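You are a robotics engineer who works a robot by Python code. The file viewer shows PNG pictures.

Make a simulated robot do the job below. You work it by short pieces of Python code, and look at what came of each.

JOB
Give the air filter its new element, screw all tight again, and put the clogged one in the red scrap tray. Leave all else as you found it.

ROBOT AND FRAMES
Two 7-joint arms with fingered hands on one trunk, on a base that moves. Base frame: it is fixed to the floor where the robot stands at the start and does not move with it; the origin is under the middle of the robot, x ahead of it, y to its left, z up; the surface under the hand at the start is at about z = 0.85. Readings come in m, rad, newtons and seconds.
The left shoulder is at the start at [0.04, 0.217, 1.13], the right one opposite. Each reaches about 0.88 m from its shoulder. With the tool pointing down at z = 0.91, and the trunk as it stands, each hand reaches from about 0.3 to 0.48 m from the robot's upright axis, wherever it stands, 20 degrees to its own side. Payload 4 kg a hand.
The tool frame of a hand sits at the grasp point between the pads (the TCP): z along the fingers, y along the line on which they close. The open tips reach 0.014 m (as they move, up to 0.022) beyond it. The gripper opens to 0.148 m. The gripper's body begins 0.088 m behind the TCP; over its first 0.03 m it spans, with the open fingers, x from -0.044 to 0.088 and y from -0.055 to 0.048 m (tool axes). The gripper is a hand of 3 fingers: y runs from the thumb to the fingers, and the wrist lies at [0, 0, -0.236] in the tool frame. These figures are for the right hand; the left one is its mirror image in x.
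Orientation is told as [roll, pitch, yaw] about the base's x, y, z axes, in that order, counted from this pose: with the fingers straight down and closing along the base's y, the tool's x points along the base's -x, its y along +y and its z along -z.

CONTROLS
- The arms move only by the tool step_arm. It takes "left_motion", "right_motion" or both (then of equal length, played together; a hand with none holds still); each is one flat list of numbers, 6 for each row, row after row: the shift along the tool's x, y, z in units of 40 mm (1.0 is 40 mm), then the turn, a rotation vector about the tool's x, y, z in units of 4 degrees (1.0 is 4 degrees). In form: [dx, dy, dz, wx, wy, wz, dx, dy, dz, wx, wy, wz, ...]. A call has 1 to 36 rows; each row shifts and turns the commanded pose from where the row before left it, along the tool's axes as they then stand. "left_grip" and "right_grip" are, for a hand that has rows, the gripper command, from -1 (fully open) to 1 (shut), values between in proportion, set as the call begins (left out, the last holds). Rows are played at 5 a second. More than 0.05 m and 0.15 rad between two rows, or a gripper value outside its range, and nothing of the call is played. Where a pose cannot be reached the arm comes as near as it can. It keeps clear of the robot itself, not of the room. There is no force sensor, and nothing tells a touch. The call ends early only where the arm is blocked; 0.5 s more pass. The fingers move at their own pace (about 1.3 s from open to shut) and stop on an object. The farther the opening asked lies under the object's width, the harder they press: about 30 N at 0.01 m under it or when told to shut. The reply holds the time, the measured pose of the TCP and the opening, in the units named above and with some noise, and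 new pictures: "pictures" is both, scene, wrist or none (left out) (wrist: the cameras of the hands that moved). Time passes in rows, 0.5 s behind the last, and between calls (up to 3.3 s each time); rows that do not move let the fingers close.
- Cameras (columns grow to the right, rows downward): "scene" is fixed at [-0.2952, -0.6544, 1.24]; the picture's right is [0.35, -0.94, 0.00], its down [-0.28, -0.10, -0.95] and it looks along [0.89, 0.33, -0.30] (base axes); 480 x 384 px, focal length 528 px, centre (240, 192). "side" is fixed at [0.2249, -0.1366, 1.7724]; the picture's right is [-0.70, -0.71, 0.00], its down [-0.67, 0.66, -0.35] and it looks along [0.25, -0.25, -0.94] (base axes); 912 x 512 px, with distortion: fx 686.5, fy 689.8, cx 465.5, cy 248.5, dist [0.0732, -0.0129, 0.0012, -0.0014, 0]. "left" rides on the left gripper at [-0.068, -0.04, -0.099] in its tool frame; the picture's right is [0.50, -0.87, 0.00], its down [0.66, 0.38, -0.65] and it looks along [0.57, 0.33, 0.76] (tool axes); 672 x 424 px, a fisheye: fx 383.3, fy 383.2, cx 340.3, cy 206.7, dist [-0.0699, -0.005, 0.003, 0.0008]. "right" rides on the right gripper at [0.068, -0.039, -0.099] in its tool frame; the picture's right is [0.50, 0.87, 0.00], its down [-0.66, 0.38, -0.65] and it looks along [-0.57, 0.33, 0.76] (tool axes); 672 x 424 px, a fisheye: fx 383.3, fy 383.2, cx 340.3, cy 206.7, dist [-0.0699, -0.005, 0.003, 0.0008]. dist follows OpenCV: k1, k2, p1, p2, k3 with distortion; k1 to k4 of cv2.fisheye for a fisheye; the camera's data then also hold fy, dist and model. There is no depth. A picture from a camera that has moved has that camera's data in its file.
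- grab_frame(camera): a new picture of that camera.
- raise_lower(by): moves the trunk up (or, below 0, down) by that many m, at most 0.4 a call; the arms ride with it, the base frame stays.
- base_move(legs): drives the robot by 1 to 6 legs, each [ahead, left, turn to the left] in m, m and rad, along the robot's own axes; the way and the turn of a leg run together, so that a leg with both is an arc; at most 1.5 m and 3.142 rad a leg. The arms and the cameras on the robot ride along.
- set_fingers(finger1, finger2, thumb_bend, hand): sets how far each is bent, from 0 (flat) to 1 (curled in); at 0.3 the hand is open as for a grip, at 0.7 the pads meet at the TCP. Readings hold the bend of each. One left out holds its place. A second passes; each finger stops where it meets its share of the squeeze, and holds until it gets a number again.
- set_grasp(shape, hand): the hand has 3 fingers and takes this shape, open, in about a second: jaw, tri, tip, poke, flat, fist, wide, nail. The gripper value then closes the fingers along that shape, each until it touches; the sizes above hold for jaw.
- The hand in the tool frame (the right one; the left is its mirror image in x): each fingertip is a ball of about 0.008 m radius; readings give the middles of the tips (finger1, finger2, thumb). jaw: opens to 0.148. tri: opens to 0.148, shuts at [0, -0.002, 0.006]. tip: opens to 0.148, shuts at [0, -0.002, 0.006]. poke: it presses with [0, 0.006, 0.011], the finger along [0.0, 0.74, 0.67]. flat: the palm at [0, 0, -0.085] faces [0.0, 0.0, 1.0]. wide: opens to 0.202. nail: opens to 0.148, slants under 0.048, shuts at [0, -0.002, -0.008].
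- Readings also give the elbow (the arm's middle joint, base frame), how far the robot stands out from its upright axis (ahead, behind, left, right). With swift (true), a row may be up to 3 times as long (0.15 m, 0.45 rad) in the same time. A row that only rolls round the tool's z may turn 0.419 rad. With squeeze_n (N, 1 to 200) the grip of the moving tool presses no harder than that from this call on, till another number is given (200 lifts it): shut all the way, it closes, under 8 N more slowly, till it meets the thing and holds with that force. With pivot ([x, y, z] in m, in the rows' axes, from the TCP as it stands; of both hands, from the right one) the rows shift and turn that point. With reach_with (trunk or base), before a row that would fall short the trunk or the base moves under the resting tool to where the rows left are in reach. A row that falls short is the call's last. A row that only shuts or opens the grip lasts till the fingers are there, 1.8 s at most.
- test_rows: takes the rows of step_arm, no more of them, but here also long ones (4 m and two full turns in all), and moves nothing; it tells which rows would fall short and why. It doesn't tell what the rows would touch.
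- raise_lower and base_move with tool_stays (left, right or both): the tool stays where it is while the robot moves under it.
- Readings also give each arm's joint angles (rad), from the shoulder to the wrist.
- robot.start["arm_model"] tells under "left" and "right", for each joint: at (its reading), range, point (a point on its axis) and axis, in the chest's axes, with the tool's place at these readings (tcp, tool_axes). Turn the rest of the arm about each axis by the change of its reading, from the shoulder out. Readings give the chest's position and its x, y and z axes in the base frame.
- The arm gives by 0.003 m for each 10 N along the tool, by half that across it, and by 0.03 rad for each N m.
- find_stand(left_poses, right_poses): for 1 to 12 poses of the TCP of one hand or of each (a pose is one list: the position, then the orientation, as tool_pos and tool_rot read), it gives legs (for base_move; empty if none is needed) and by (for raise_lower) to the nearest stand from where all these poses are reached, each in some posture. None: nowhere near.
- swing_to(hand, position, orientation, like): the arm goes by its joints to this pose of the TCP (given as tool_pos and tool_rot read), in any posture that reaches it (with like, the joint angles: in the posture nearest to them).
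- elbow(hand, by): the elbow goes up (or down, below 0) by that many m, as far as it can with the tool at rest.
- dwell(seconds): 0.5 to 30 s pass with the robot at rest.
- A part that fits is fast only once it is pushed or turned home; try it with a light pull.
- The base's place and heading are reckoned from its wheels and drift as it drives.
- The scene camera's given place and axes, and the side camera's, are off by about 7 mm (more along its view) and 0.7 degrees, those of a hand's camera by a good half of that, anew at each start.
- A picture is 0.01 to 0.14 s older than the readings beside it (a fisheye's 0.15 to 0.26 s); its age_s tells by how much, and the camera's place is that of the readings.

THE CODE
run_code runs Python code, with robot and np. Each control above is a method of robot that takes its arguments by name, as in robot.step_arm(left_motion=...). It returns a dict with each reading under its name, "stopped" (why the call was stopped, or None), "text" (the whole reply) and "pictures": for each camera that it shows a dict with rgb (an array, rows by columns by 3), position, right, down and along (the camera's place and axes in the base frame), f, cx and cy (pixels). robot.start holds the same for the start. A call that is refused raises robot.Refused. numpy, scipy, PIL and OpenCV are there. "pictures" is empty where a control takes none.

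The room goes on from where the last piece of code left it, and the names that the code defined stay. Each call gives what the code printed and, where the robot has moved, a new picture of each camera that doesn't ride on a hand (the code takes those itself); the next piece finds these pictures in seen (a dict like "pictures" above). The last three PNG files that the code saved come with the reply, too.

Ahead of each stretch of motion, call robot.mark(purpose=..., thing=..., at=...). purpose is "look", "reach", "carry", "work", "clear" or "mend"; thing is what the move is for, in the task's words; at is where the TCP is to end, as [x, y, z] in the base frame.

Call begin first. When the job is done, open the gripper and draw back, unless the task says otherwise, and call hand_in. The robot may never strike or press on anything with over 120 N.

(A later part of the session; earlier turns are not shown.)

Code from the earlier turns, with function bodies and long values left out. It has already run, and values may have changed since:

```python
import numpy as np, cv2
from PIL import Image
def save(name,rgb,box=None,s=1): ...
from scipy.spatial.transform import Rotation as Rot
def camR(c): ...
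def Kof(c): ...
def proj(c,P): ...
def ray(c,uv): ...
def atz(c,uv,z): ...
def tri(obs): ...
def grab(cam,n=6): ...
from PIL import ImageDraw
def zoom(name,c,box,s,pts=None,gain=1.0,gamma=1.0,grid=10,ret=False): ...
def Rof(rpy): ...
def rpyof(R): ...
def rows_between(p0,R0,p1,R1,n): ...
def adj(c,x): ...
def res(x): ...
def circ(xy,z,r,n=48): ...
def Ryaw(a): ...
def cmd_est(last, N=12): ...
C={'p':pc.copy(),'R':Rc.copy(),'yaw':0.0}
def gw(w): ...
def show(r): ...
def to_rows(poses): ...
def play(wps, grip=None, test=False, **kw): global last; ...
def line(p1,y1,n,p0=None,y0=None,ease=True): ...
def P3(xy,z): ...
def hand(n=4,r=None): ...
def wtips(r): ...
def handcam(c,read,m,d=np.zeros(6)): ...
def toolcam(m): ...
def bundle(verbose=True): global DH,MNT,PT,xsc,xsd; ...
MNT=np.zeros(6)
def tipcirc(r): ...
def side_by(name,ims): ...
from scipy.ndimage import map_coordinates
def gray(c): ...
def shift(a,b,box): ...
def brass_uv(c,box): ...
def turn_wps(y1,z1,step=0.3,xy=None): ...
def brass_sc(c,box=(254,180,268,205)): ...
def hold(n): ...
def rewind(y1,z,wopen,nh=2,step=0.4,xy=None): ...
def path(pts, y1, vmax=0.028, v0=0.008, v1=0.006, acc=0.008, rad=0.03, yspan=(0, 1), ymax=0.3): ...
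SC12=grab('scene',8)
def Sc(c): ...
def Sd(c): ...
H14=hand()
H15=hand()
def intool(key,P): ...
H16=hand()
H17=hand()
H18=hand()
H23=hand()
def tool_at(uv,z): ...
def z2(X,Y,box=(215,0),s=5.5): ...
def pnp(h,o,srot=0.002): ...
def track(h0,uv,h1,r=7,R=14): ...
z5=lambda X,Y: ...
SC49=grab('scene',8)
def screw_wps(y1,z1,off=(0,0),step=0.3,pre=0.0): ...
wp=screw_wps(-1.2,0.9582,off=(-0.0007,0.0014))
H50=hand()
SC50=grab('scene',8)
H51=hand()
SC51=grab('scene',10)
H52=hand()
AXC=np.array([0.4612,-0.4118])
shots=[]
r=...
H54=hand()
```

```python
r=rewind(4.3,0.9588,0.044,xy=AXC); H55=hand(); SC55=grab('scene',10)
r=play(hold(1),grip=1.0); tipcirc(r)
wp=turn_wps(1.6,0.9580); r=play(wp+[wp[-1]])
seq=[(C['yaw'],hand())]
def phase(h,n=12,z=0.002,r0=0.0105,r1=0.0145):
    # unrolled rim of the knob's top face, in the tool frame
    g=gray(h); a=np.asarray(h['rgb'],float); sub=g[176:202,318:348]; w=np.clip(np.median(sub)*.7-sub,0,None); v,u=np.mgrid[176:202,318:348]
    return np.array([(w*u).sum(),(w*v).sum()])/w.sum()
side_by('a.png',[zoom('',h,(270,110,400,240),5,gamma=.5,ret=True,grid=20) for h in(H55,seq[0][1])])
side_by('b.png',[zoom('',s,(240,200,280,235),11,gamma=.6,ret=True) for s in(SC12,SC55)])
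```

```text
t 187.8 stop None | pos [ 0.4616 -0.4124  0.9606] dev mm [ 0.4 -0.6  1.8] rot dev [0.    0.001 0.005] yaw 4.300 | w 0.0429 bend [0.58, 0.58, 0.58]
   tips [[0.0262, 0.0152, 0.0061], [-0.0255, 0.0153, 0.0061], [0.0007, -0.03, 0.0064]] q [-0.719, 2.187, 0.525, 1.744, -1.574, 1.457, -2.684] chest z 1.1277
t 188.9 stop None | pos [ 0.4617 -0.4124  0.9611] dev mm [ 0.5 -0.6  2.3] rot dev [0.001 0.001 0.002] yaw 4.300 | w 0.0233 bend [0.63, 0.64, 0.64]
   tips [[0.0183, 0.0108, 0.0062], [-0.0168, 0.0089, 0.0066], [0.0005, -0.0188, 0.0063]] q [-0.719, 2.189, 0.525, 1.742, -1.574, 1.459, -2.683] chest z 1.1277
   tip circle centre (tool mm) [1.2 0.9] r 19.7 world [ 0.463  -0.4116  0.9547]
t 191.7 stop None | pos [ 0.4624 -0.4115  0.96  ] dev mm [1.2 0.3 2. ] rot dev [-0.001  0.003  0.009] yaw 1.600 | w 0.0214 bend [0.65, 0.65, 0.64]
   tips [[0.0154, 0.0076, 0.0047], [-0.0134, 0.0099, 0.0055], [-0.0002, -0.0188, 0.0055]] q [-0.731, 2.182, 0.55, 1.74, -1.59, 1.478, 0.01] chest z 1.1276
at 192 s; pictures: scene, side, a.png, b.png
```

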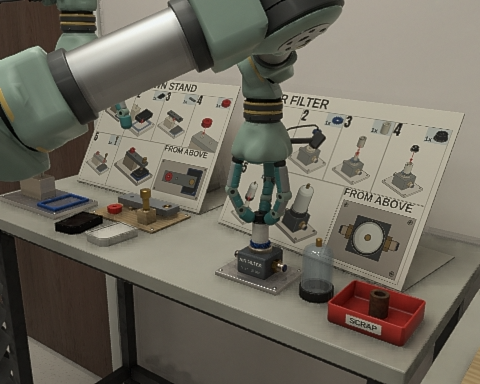

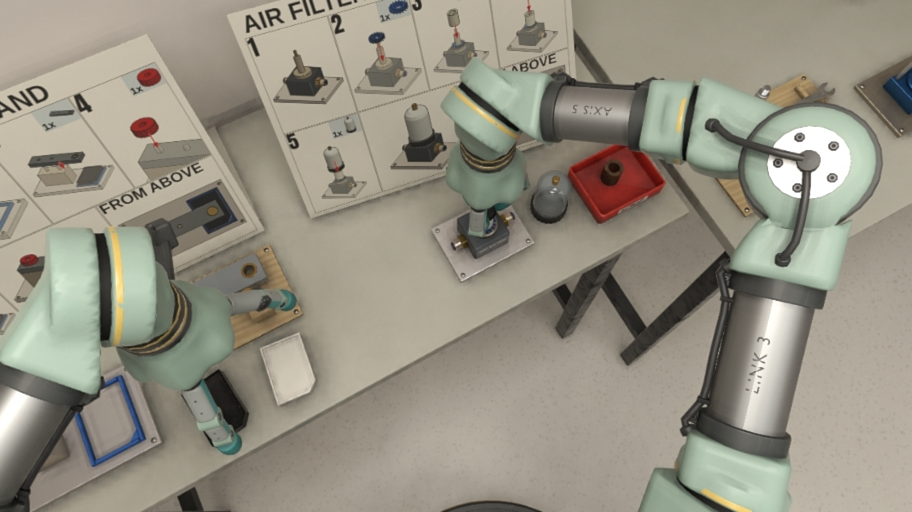

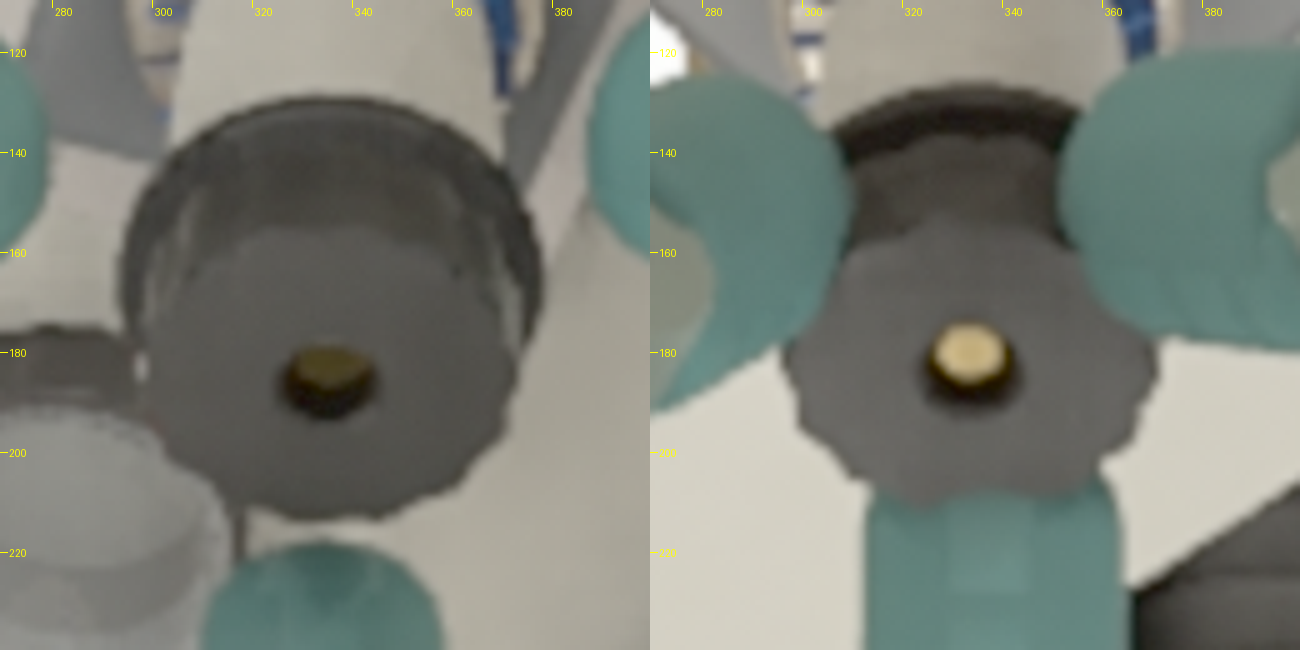

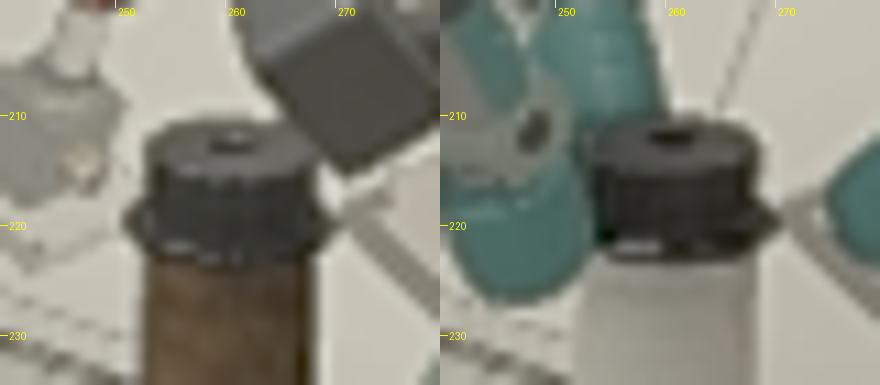

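```python
def rim(h,z=0.002):
    tc=toolcam(MNT); c=tool_at(phase(h),z); return c
def knurl(h,z=0.002):
    tc=toolcam(MNT); c=rim(h); g=gray(h); th=np.radians(np.r_[np.arange(58,104,2),np.arange(196,242,2)]); rr=np.arange(0.0100,0.0150,0.0001); out=[]
    for t in th:
        P=np.c_[c[0]+rr*np.cos(t),c[1]+rr*np.sin(t),np.full(len(rr),z)]; uv=proj(tc,P); s=map_coordinates(g,[uv[:,1],uv[:,0]],order=1)
        f=(s-s[:4].mean())/(s[-4:].mean()-s[:4].mean()); out.append(rr[-1]-f.sum()*0.0001)
    return th,np.array(out)
for i in range(5):
    y=C['yaw']-0.15; r=play([(C['p'].copy(),y+0.05),(C['p'].copy(),y)]); seq.append((y,hand()))
    e=Rot.from_matrix(Rof(r['right_tool_rot'])@C['R'].T).as_rotvec()[2]
    if e>0.03: break
ims=[zoom('',h,(285,145,385,225),4.4,gamma=.5,ret=True,grid=0) for y,h in seq]
def sheet(name,ims,nc=3):
    w,h=ims[0].size; o=Image.new('RGB',(w*nc,h*((len(ims)+nc-1)//nc)))
    for i,m in enumerate(ims): o.paste(m,(w*(i%nc),h*(i//nc)))
    o.save(name)
sheet('a.png',ims)
```

```text
t 192.7 stop None | pos [ 0.4626 -0.4117  0.96  ] dev mm [1.4 0.1 2. ] rot dev [-0.001  0.004  0.01 ] yaw 1.450 | w 0.0222 bend [0.65, 0.65, 0.64]
   tips [[0.0164, 0.0079, 0.0051], [-0.0135, 0.0082, 0.005], [0.0003, -0.0183, 0.005]] q [-0.731, 2.185, 0.545, 1.737, -1.585, 1.475, 0.155] chest z 1.1276
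t 193.5 stop None | pos [ 0.4625 -0.4116  0.9599] dev mm [1.3 0.2 1.9] rot dev [0.002 0.008 0.01 ] yaw 1.300 | w 0.022 bend [0.65, 0.66, 0.64]
   tips [[0.0164, 0.0079, 0.0051], [-0.0135, 0.0082, 0.005], [0.0003, -0.0183, 0.005]] q [-0.731, 2.189, 0.541, 1.731, -1.576, 1.475, 0.298] chest z 1.1269
t 194.3 stop None | pos [ 0.4625 -0.4114  0.96  ] dev mm [1.3 0.4 2. ] rot dev [0.001 0.005 0.016] yaw 1.150 | w 0.0218 bend [0.65, 0.66, 0.64]
   tips [[0.0156, 0.0071, 0.0046], [-0.0141, 0.0096, 0.0047], [0.0003, -0.0183, 0.005]] q [-0.724, 2.189, 0.536, 1.738, -1.578, 1.468, 0.452] chest z 1.1269
t 195.0 stop None | pos [ 0.4627 -0.4115  0.96  ] dev mm [1.5 0.3 2. ] rot dev [0.005 0.008 0.022] yaw 1.000 | w 0.0217 bend [0.65, 0.65, 0.64]
   tips [[0.0156, 0.0071, 0.0046], [-0.0141, 0.0096, 0.0047], [0.0003, -0.0183, 0.005]] q [-0.724, 2.19, 0.531, 1.733, -1.569, 1.466, 0.588] chest z 1.1269
t 195.7 stop None | pos [ 0.4628 -0.4113  0.96  ] dev mm [1.6 0.5 2. ] rot dev [0.004 0.01  0.015] yaw 0.850 | w 0.0217 bend [0.65, 0.66, 0.64]
   tips [[0.0174, 0.0058, 0.0049], [-0.0129, 0.0107, 0.0048], [0.0003, -0.0183, 0.005]] q [-0.74, 2.182, 0.553, 1.731, -1.585, 1.482, 0.744] chest z 1.129
at 196 s; pictures: scene, side, a.png
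```

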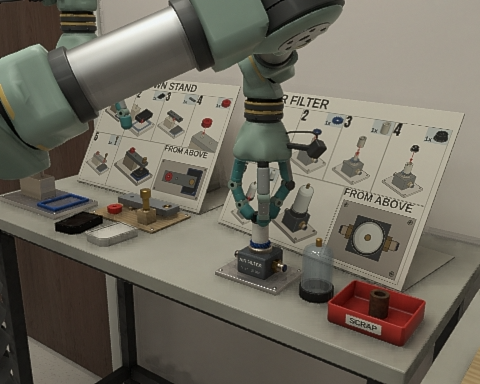

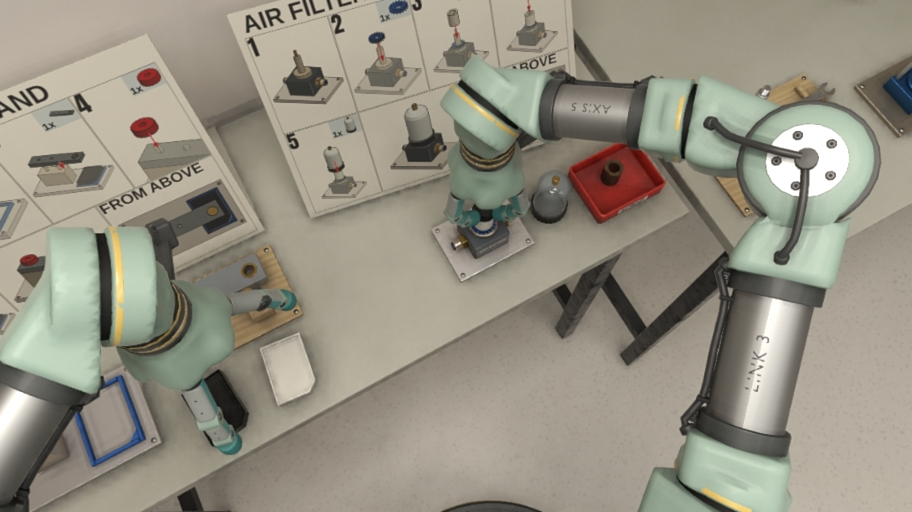

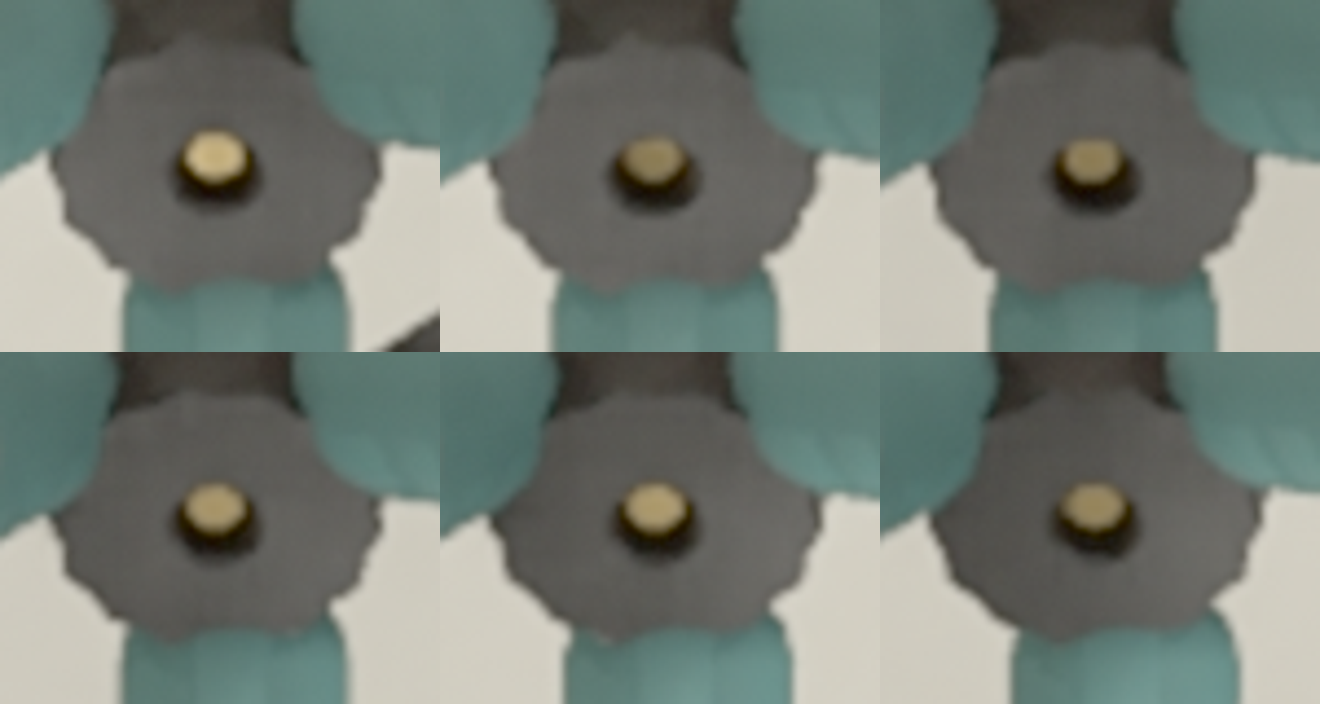

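```python
def lobes(h,z=0.002):
    tc=toolcam(MNT); a=np.asarray(h['rgb'],float); g=a.mean(2)
    # knob centre from the hole's dark lower rim is unreliable: fit centre, radius and rib phase to the free rim
    c=tool_at((333.5,183.5),z); th=np.radians(np.r_[np.arange(62,104,1.5),np.arange(196,238,1.5)]); rr=np.arange(0.0100,0.0150,0.0001); out=[]
    for t in th:
        P=np.c_[c[0]+rr*np.cos(t),c[1]+rr*np.sin(t),np.full(len(rr),z)]; uv=proj(tc,P); s=map_coordinates(g,[uv[:,1],uv[:,0]],order=1)
        f=(s-s[:4].mean())/(s[-4:].mean()-s[:4].mean()); out.append(rr[-1]-f.sum()*0.0001)
    return th,np.array(out)
import matplotlib; matplotlib.use('Agg'); import matplotlib.pyplot as plt
def plotl(seq):
    fig,ax=plt.subplots(1,2,figsize=(12,8))
    for i,(y,h) in enumerate(seq):
        th,o=lobes(h); n=len(th)//2
        for k,sl in enumerate((slice(0,n),slice(n,None))):
            v=o[sl]*1000; v=v-np.polyval(np.polyfit(th[sl],v,1),th[sl]); ax[k].plot(np.degrees(th[sl]),v-i*0.5,label='%.2f'%y)
    ax[0].legend(); ax[0].grid(); ax[1].grid(); fig.savefig('a.png'); plt.close(fig)
plotl(seq)
```

```text
Traceback (most recent call last):
  File "code61", line 10, in <module>
    import matplotlib; matplotlib.use('Agg'); import matplotlib.pyplot as plt
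    ^^^^^^^^^^^^^^^^^
ModuleNotFoundError: No module named 'matplotlib'
at 196 s; pictures: none, as the robot has not moved
```

```python
def plotl(seq,name='a.png'):
    im=Image.new('RGB',(1200,90*len(seq)+60),'white'); d=ImageDraw.Draw(im)
    for i,(y,h) in enumerate(seq):
        th,o=lobes(h); n=len(th)//2; ph=[]
        for k,sl in enumerate((slice(0,n),slice(n,None))):
            t=th[sl]; v=o[sl]*1000; v=v-np.polyval(np.polyfit(t,v,2),t)
            d.line([(40+k*580+(np.degrees(a-t[0]))*13,60+90*i-b*130) for a,b in zip(t,v)],fill='blue',width=2)
            ph.append(np.degrees(np.angle((v*np.exp(1j*14*t)).sum()))/14)
        d.text((2,55+90*i),'%.2f'%y,fill='black'); print('%.2f'%y,np.round(ph,1))
    for k in(0,1):
        for a in range(0,42,5): d.line([(40+k*580+a*13,0),(40+k*580+a*13,im.height)],fill=(200,200,200))
    im.save(name)
plotl(seq)
```

```text
1.60 [11.5 11.1]
1.45 [-10.8 -12.1]
1.30 [-10.1 -12. ]
1.15 [11.2 10.7]
1.00 [9.4 9.4]
0.85 [5.8 7.4]
at 196 s; pictures: a.png
```

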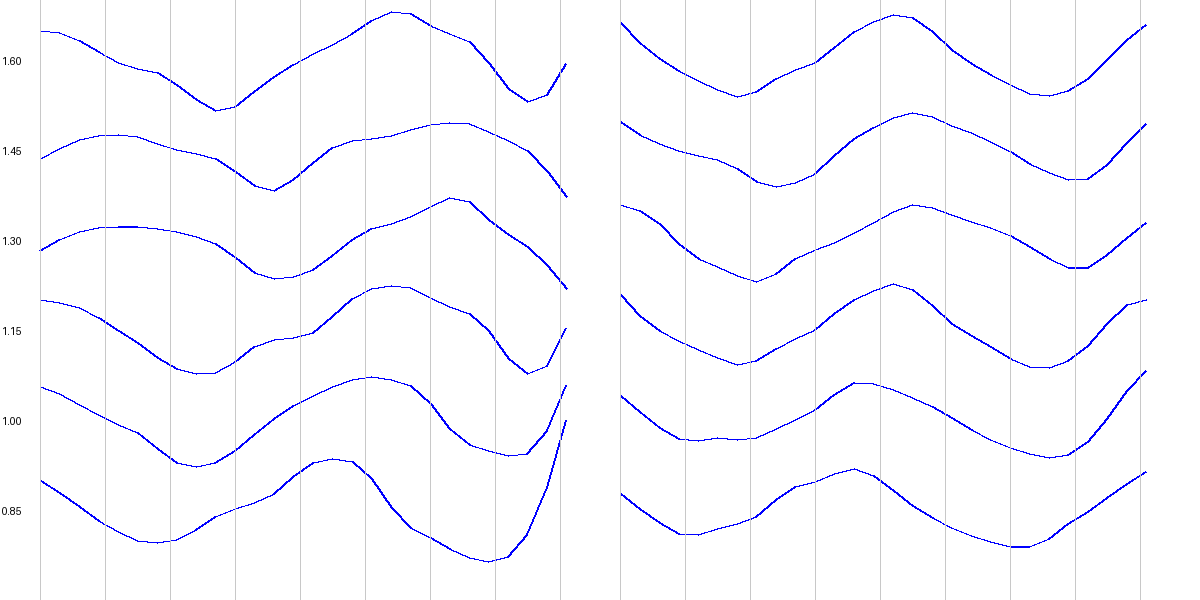

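```python
for i in range(3):
    y=C['yaw']-0.15; r=play([(C['p'].copy(),y+0.05),(C['p'].copy(),y)]); seq.append((y,hand()))
    e=Rot.from_matrix(Rof(r['right_tool_rot'])@C['R'].T).as_rotvec()[2]
    if e>0.035: break
plotl(seq[2:],'b.png')
sheet('a.png',[zoom('',h,(285,145,385,225),4.4,gamma=.5,ret=True,grid=0) for y,h in seq[-6:]])
```

```text
t 196.5 stop None | pos [ 0.4631 -0.4117  0.9619] dev mm [1.9 0.1 3.9] rot dev [-0.     0.009  0.019] yaw 0.700 | w 0.0218 bend [0.65, 0.66, 0.64]
   tips [[0.0183, 0.0055, 0.0051], [-0.0119, 0.013, 0.0054], [0.0003, -0.0183, 0.005]] q [-0.738, 2.185, 0.55, 1.733, -1.585, 1.475, 0.895] chest z 1.1297
t 197.2 stop None | pos [ 0.4635 -0.4125  0.9598] dev mm [ 2.3 -0.7  1.8] rot dev [0.005 0.007 0.017] yaw 0.550 | w 0.0217 bend [0.65, 0.65, 0.64]
   tips [[0.0186, 0.0041, 0.0046], [-0.0121, 0.0127, 0.0051], [0.0003, -0.0183, 0.005]] q [-0.735, 2.182, 0.545, 1.733, -1.581, 1.471, 1.045] chest z 1.1296
t 198.0 stop None | pos [ 0.4622 -0.414   0.9605] dev mm [ 1.  -2.2  2.5] rot dev [0.004 0.002 0.004] yaw 0.400 | w 0.0214 bend [0.65, 0.65, 0.64]
   tips [[0.019, 0.0022, 0.0048], [-0.0109, 0.0154, 0.005], [0.0, -0.0176, 0.0048]] q [-0.731, 2.182, 0.541, 1.738, -1.58, 1.463, 1.211] chest z 1.1291
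1.30 [-10.1 -12. ]
1.15 [11.2 10.7]
1.00 [9.4 9.4]
0.85 [5.8 7.4]
0.70 [1.  5.3]
0.55 [-6.2  2. ]
0.40 [-11.6 -11.1]
at 198 s; pictures: scene, side, b.png, a.png
```

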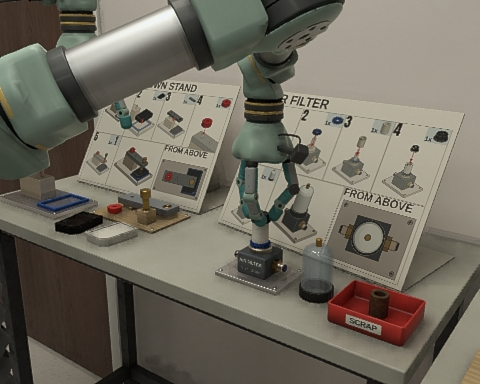

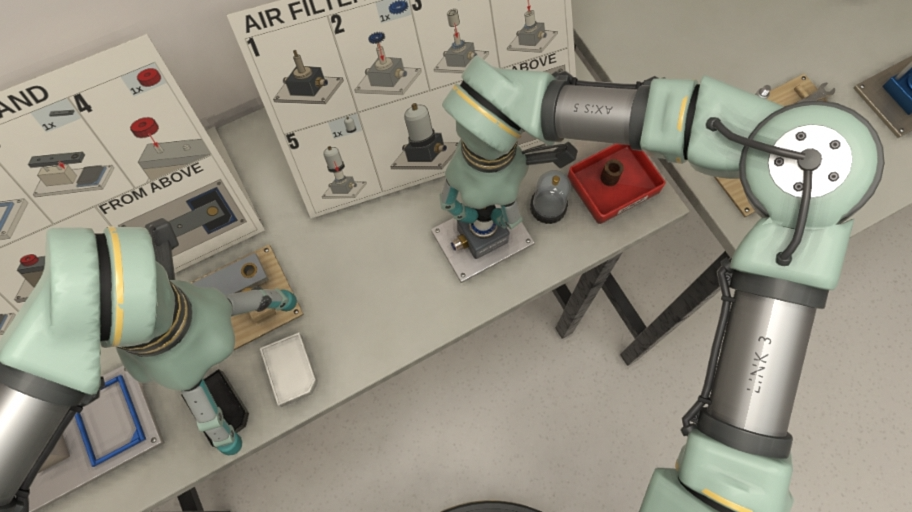

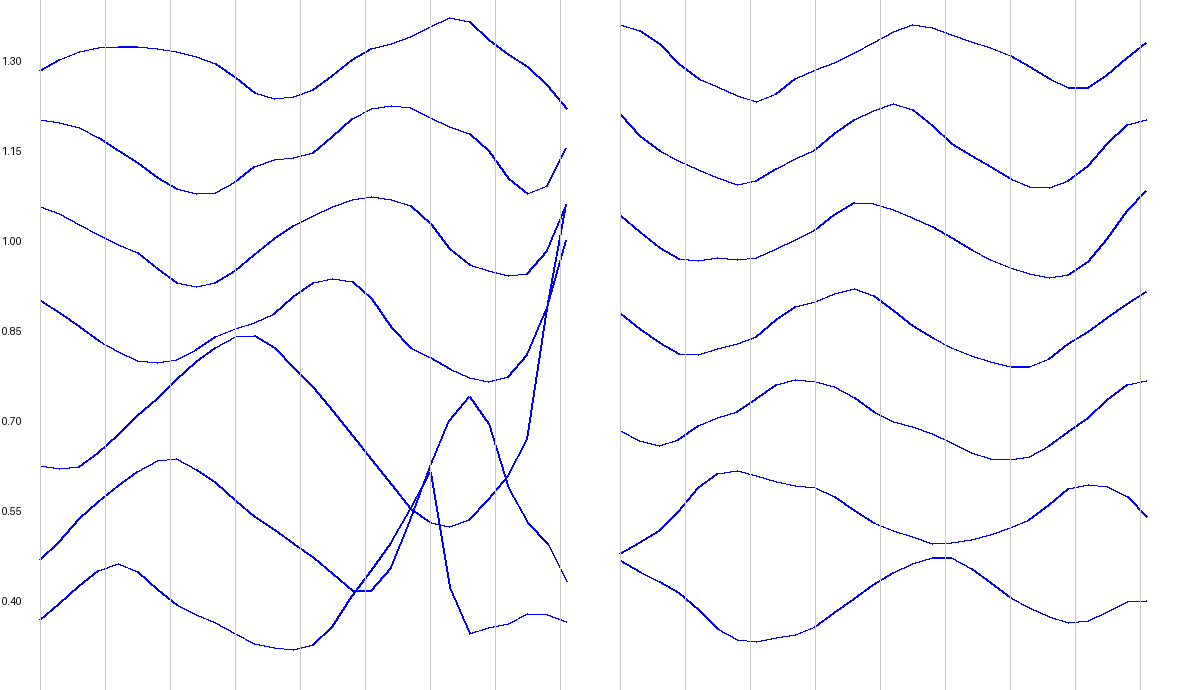

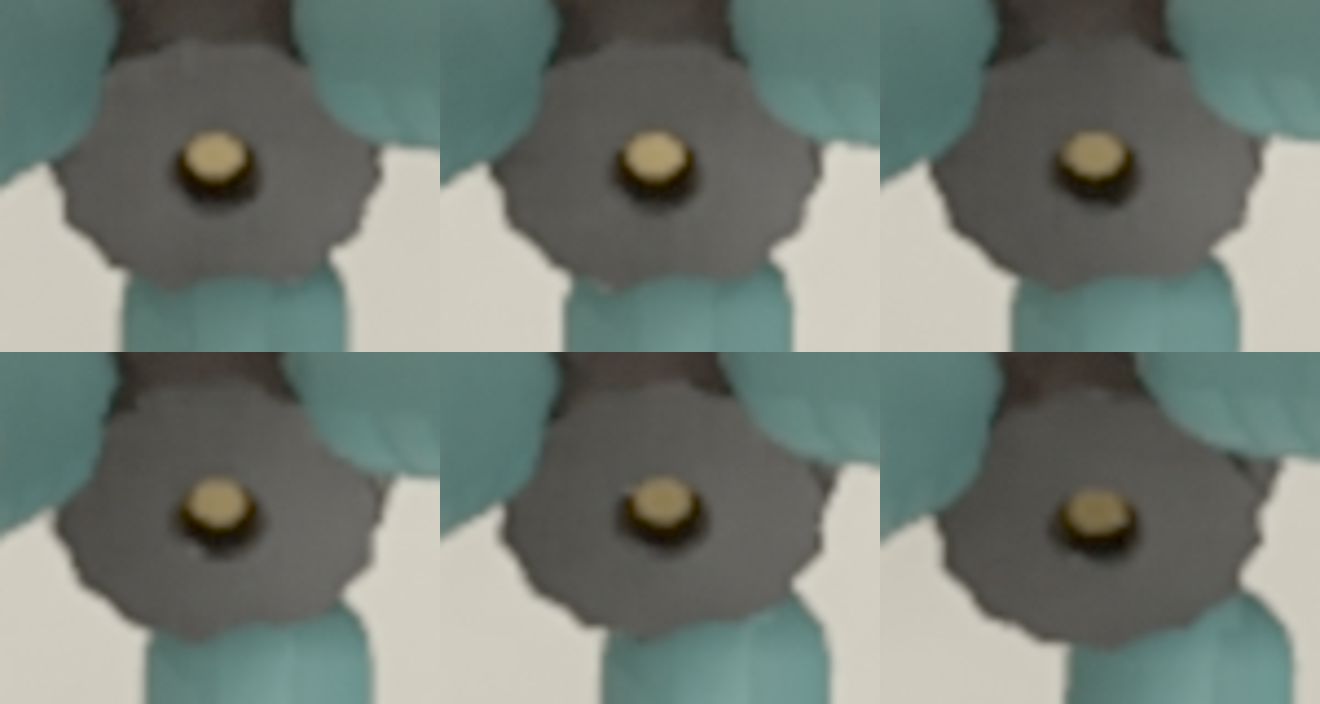

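```python
robot.mark(purpose='clear',thing='black nut',at=[AXC[0],AXC[1],0.99])
r=play(hold(3),grip=gw(0.068))
H60=hand(); SC60=grab('scene',10); SD60=grab('side',6)
pb,e=tri([(Sc(SC60),(318.2,238.6)),(Sd(SD60),(555.4,178.8))]); print(pb.round(4),e)
print(atz(handcam(H14,H14['read'],MNT),(328.8,309.5),0.9425))
side_by('a.png',[zoom('',h,(250,50,420,290),4,gamma=.6,ret=True,grid=20) for h in(H15,H60)])
side_by('b.png',[zoom('',s,(240,200,280,235),14,gamma=.6,ret=True) for s in(SC12,SC60)])
```

```text
t 199.5 stop None | pos [ 0.4606 -0.4118  0.9576] dev mm [-0.6  0.  -0.4] rot dev [-0.001 -0.     0.001] yaw 0.400 | w 0.069 bend [0.52, 0.52, 0.51]
   tips [[0.0371, 0.021, 0.0058], [-0.0375, 0.021, 0.0057], [0.0, -0.0423, 0.0057]] q [-0.731, 2.18, 0.538, 1.752, -1.59, 1.454, 1.234] chest z 1.129
[ 0.4288 -0.514   0.9418] [array([ 0., -0.]), array([-0., -0.])]
[[ 0.42890383 -0.51442509  0.9425    ]]
at 200 s; pictures: scene, side, a.png, b.png
```

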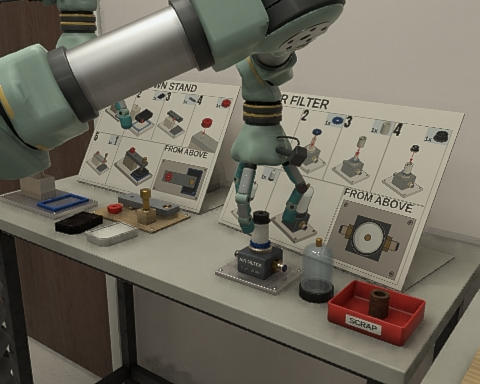

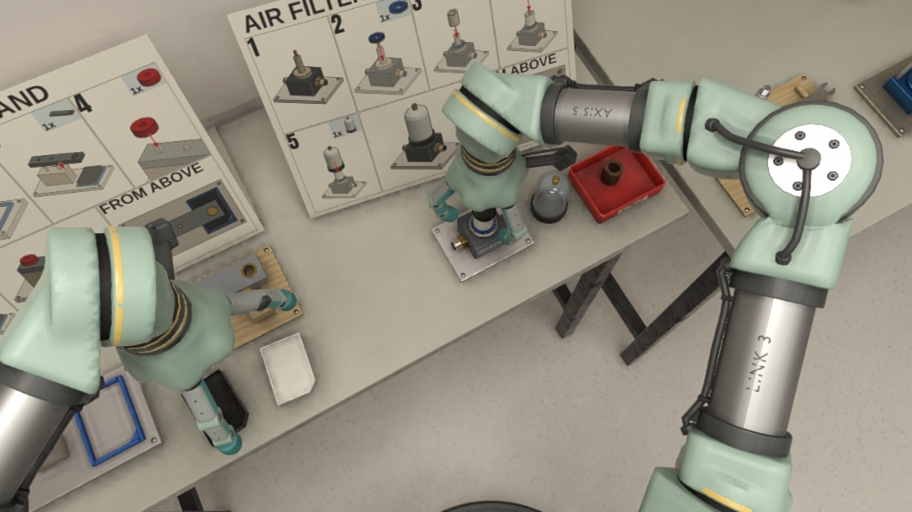

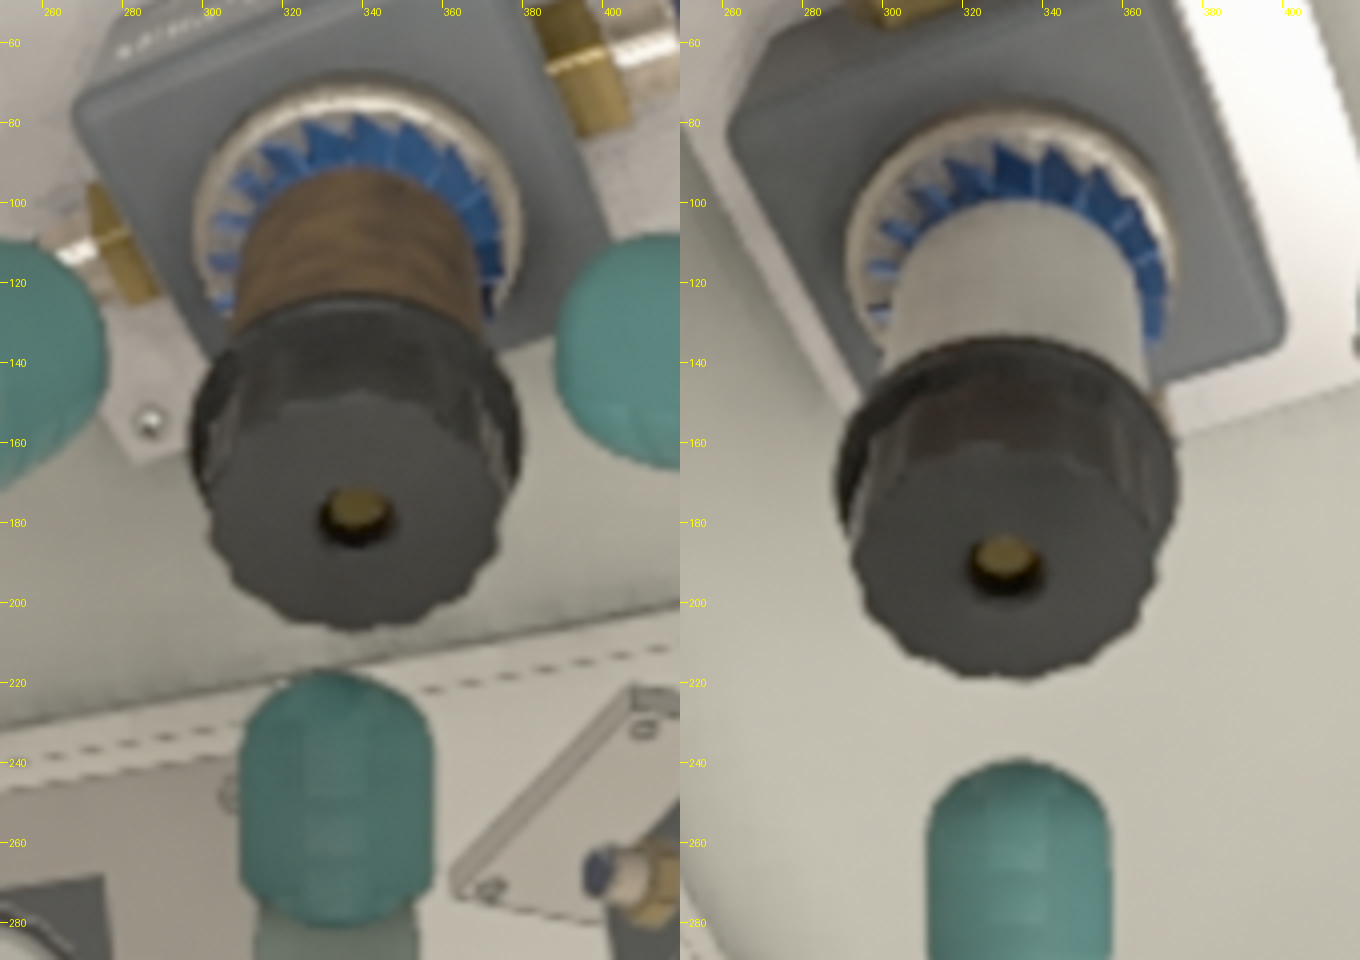

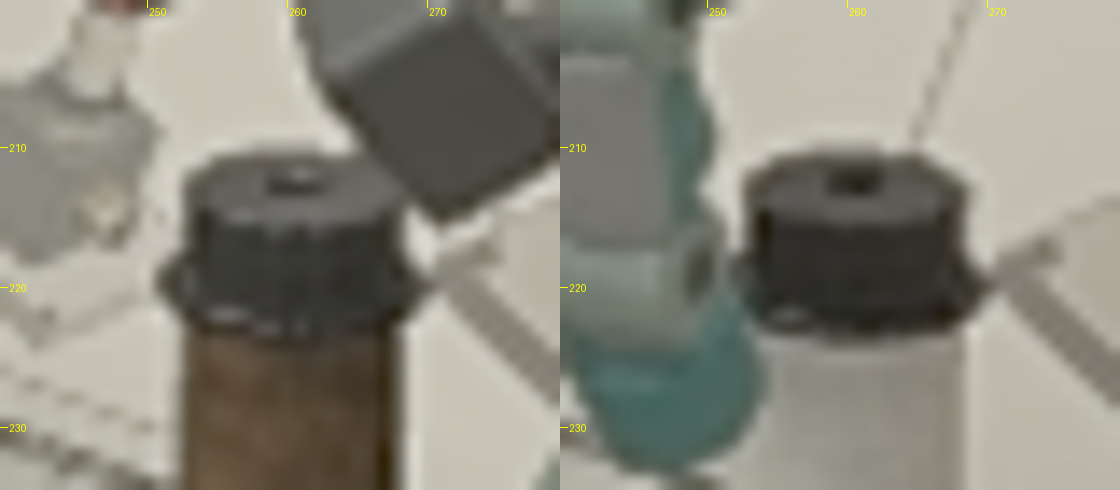

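```python
def rimfit(h,N=None,c0=(333.5,184.5),z=0.002,verbose=False):
    tc=toolcam(MNT); a=np.asarray(h['rgb'],float); g=a.mean(2); teal=(a[...,1]-a[...,0])/(g+5)
    c=tool_at(c0,z)[:2]
    for it in range(2):
        th=np.radians(np.arange(50,252,1.5)); rr=np.arange(0.0100,0.0148,0.0001); T=[];O=[]
        for t in th:
            P=np.c_[c[0]+rr*np.cos(t),c[1]+rr*np.sin(t),np.full(len(rr),z)]; uv=proj(tc,P); cc=[uv[:,1],uv[:,0]]
            s=map_coordinates(g,cc,order=1)
            if map_coordinates(teal,cc,order=1).max()>0.09 or s[-4:].mean()<2*s[:4].mean() or s[-8:].std()>6: continue
            f=(s-s[:4].mean())/(s[-4:].mean()-s[:4].mean()); T.append(t);O.append(rr[-1]-f.sum()*0.0001)
        T,O=np.array(T),np.array(O); best=[]
        for n in([N] if N else range(10,20)):
            M=np.c_[np.ones_like(T),np.cos(T),np.sin(T),np.cos(n*T),np.sin(n*T)]; W=np.diag([0,.3,.3,0,0])
            x=np.linalg.lstsq(np.vstack([M,W]),np.r_[O,np.zeros(5)],rcond=None)[0]; best.append((np.std(M@x-O),n,x))
        e,n,x=min(best,key=lambda b:b[0]); c=c+x[1:3]
    return n,np.degrees(np.arctan2(x[4],x[3]))/n,round(e*1000,3),len(T),round(np.hypot(x[3],x[4])*1000,2)
print(rimfit(H60,c0=(330.5,191)),rimfit(H15,c0=(338.6,178.6)))
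Nn=rimfit(H60,c0=(330.5,191))[0]
for y,h in seq+[(0.4,H60)]:
    n,ph,e,k,amp=rimfit(h,Nn,c0=(330.5,191) if h is H60 else (333.5,184.5)); print('%.2f'%y,'in hand %.1f'%ph,'world %.1f'%((np.degrees(y)-ph)%(360/Nn)),e,k,amp)
for h in(H15,H16,H17,H18): print(rimfit(h,Nn,c0=(338.6,178.6) if h is H15 else (333.5,184.5)))
```

```text
(14, np.float64(12.788911058215005), np.float64(0.086), 91, np.float64(0.24)) (14, np.float64(-2.3686693007804585), np.float64(0.139), 135, np.float64(0.35))
1.60 in hand 10.9 world 3.7 0.113 72 0.3
1.45 in hand -12.3 world 18.3 0.108 70 0.23
1.30 in hand -11.9 world 9.3 0.092 69 0.26
1.15 in hand 10.4 world 4.0 0.113 70 0.29
1.00 in hand 8.6 world 23.0 0.163 74 0.28
0.85 in hand 6.5 world 16.5 0.145 73 0.29
0.70 in hand 3.1 world 11.3 0.144 74 0.31
0.55 in hand -1.3 world 7.1 0.082 73 0.33
0.40 in hand -10.4 world 7.6 0.116 78 0.28
0.40 in hand 12.8 world 10.1 0.086 91 0.24
(14, np.float64(-2.3686693007804585), np.float64(0.139), 135, np.float64(0.35))
(14, np.float64(-1.9416449628449113), np.float64(0.122), 86, np.float64(0.34))
(14, np.float64(4.265822413909236), np.float64(0.076), 65, np.float64(0.25))
(14, np.float64(8.226006193988896), np.float64(0.185), 49, np.float64(0.25))
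at 200 s; pictures: none, as the robot has not moved
```

```python
BW2=np.array([0.4282,-0.5135])
robot.mark(purpose='reach',thing='air filter bowl',at=[BW2[0],BW2[1],0.898])
wp=path([P3(AXC,0.995),P3(BW2,0.995),P3(BW2,0.8965)],4.3,rad=[0.015,0.025],yspan=(0.03,0.8),acc=0.006,v0=0.008,v1=0.004,ymax=0.33)
print(np.array([np.r_[p,y] for p,y in wp]).round(3)); t=play(wp,test=True); print(t)
assert 'every row' in t
r=play(wp+[wp[-1]],swift=True)
H61=hand(); SC61=grab('scene',6)
zoom('a.png',H61,(0,0,672,424),2,grid=20,gamma=.8)
print(brass_uv(H61,(300,240,365,330)), tool_at(brass_uv(H61,(300,240,365,330)),last['right_tool_pos'][2]-0.9365))
```

```text
[[ 0.461 -0.412  0.968  0.441]
 [ 0.461 -0.412  0.984  0.68 ]
 [ 0.458 -0.422  0.995  0.994]
 [ 0.454 -0.435  0.995  1.308]
 [ 0.45  -0.446  0.995  1.622]
 [ 0.446 -0.458  0.995  1.936]
 [ 0.443 -0.468  0.995  2.25 ]
 [ 0.439 -0.479  0.995  2.564]
 [ 0.436 -0.49   0.995  2.878]
 [ 0.432 -0.501  0.993  3.192]
 [ 0.429 -0.51   0.985  3.507]
 [ 0.428 -0.513  0.972  3.821]
 [ 0.428 -0.514  0.954  4.135]
 [ 0.428 -0.514  0.932  4.3  ]
 [ 0.428 -0.514  0.915  4.3  ]
 [ 0.428 -0.514  0.903  4.3  ]
 [ 0.428 -0.514  0.896  4.3  ]]
every row is in reach
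right fingertips at the last pose, as now bent (base frame): [[0.463, -0.488, 0.89], [0.434, -0.556, 0.89], [0.391, -0.497, 0.89]]
t 203.4 stop None | pos [ 0.4273 -0.5131  0.896 ] dev mm [-0.9  0.4 -0.5] rot dev [0.005 0.003 0.   ] yaw 4.300 | w 0.0689 bend [0.52, 0.52, 0.52]
   tips [[0.0371, 0.021, 0.0058], [-0.0375, 0.021, 0.0057], [0.0, -0.0423, 0.0057]] q [-0.707, 1.986, 0.375, 1.656, -1.669, 1.403, -2.887] chest z 1.129
[326.45946575 290.69839738] [-0.00432186  0.00076409 -0.0405    ]
at 203 s; pictures: scene, side, a.png
```

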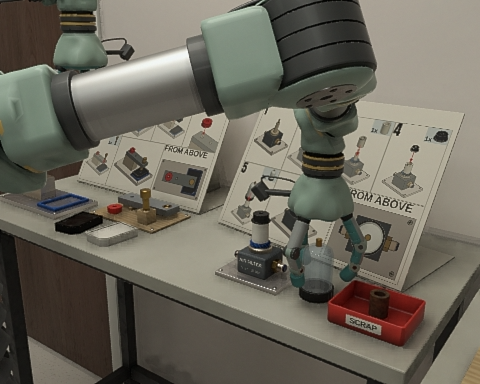

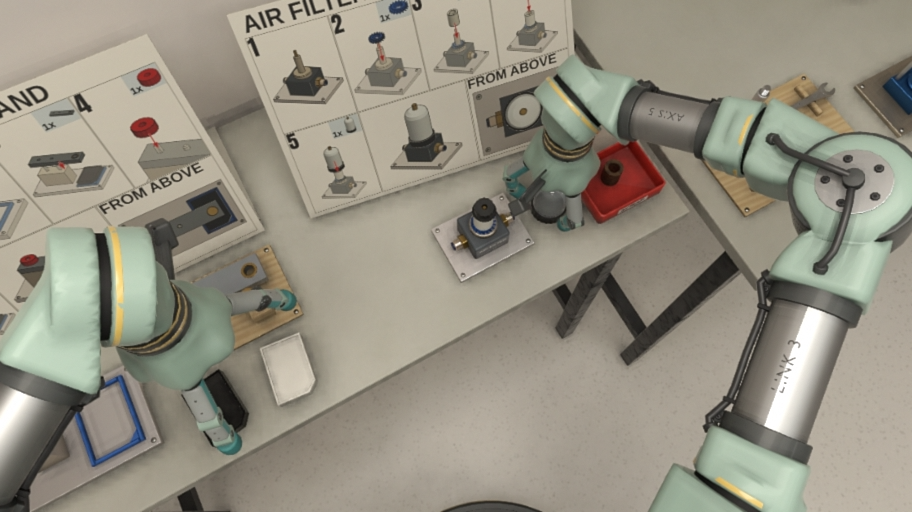

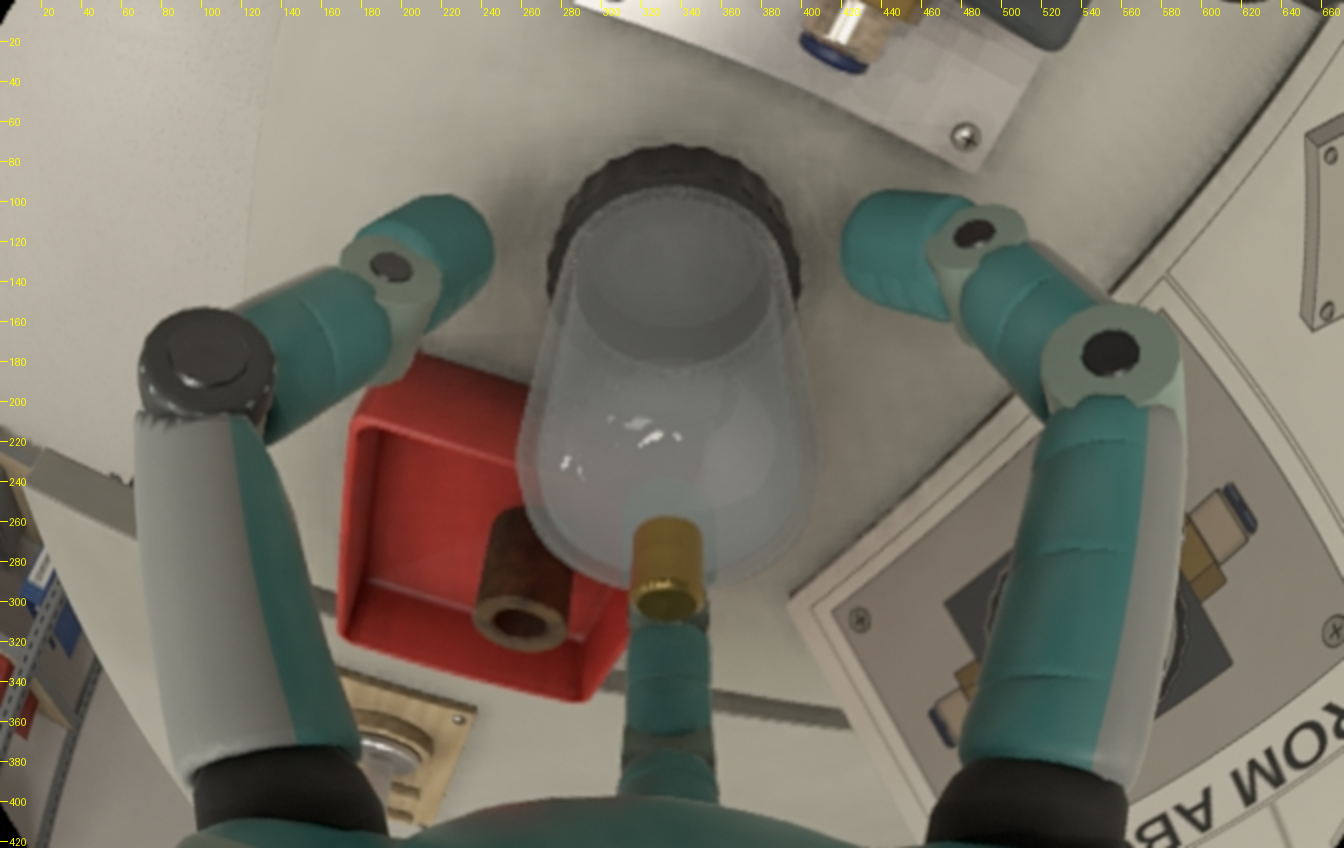

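```python
r=play([(P3(BW2+[0.0003,-0.0006],0.8965),4.3)]*6,grip=1.0); tipcirc(r)
H62=hand()
A=np.array([0.4612,-0.4118])
robot.mark(purpose='carry',thing='air filter bowl',at=[A[0],A[1],0.9475])
wp=path([P3(C['p'],1.03),P3(A,1.03),P3(A,1.012)],4.3,rad=[0.025,0.014],acc=0.006,v0=0.006,v1=0.004)
print(np.array([p for p,y in wp]).round(3)); t=play(wp,test=True); print(t); assert 'every row' in t
r=play(wp+[wp[-1]]); tipcirc(r)
H63=hand(); SC63=grab('scene',8)
side_by('a.png',[zoom('',h,(230,0,440,330),3.2,gamma=.6,ret=True,grid=20) for h in(H62,H63)])
zoom('b.png',SC63,(220,140,300,260),9,gamma=.6)
```

```text
t 206.0 stop None | pos [ 0.428  -0.5139  0.8957] dev mm [-0.5  0.2 -0.8] rot dev [0.005 0.003 0.   ] yaw 4.300 | w 0.0416 bend [0.59, 0.59, 0.6]
   tips [[0.0237, 0.0159, 0.0046], [-0.0249, 0.0142, 0.0051], [-0.0004, -0.0251, 0.005]] q [-0.709, 1.986, 0.375, 1.649, -1.665, 1.403, -2.892] chest z 1.1291
   tip circle centre (tool mm) [-0.2  2.3] r 27.4 world [ 0.4301 -0.515   0.8908]
[[ 0.429 -0.514  0.905]
 [ 0.429 -0.514  0.92 ]
 [ 0.429 -0.514  0.941]
 [ 0.429 -0.514  0.967]
 [ 0.429 -0.514  0.995]
 [ 0.43  -0.51   1.022]
 [ 0.438 -0.486  1.03 ]
 [ 0.446 -0.46   1.03 ]
 [ 0.453 -0.436  1.03 ]
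 [ 0.459 -0.419  1.029]
 [ 0.461 -0.412  1.019]
 [ 0.461 -0.412  1.012]]
right hand would fall short: row 6 (row 6: joint 7 at its end (1 is at the shoulder); short by 0.029 m and 0.035 rad; another posture of the arm reaches the last pose; with reach_with the robot looks for a place from which the rows are in reach)
right fingertips at the last pose, as now bent (base frame): [[0.486, -0.396, 1.007], [0.466, -0.441, 1.007], [0.439, -0.402, 1.007]]
Traceback (most recent call last):
  File "code67", line 7, in <module>
    print(np.array([p for p,y in wp]).round(3)); t=play(wp,test=True); print(t); assert 'every row' in t
                                                                                        ^^^^^^^^^^^^^^^^
AssertionError
at 206 s; pictures: scene, side
```

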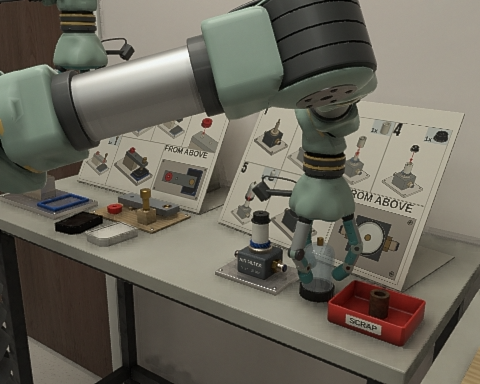

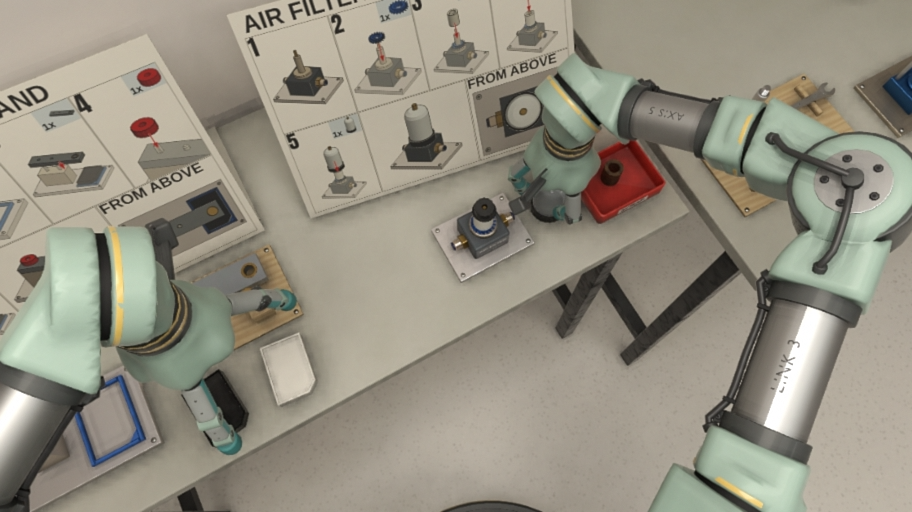

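```python
wp=path([P3(C['p'],1.026),P3(A,1.026),P3(A,1.010)],4.3,rad=[0.025,0.013],acc=0.006,v0=0.006,v1=0.004)
wp=[(p,4.3-0.22*np.sin(np.pi*(i+1)/len(wp))) for i,(p,y) in enumerate(wp)]
t=play(wp,test=True); print(t); assert 'every row' in t
r=play(wp+[wp[-1]]); tipcirc(r)
H63=hand(); SC63=grab('scene',8)
side_by('a.png',[zoom('',h,(230,0,440,330),3.2,gamma=.6,ret=True,grid=20) for h in(H62,H63)])
zoom('b.png',SC63,(220,140,300,260),9,gamma=.6)
```

```text
every row is in reach
right fingertips at the last pose, as now bent (base frame): [[0.486, -0.396, 1.005], [0.466, -0.441, 1.005], [0.439, -0.402, 1.005]]
t 208.9 stop None | pos [ 0.4616 -0.4126  1.0101] dev mm [ 0.4 -0.8  0.1] rot dev [-0.001 -0.001  0.001] yaw 4.300 | w 0.0418 bend [0.59, 0.59, 0.6]
   tips [[0.0252, 0.0151, 0.0046], [-0.0243, 0.0153, 0.0053], [-0.0004, -0.0251, 0.005]] q [-0.613, 2.232, 0.496, 1.702, -1.52, 1.552, -2.768] chest z 1.129
   tip circle centre (tool mm) [0.4 2.6] r 27.8 world [ 0.4642 -0.4133  1.0051]
at 209 s; pictures: scene, side, a.png, b.png
```

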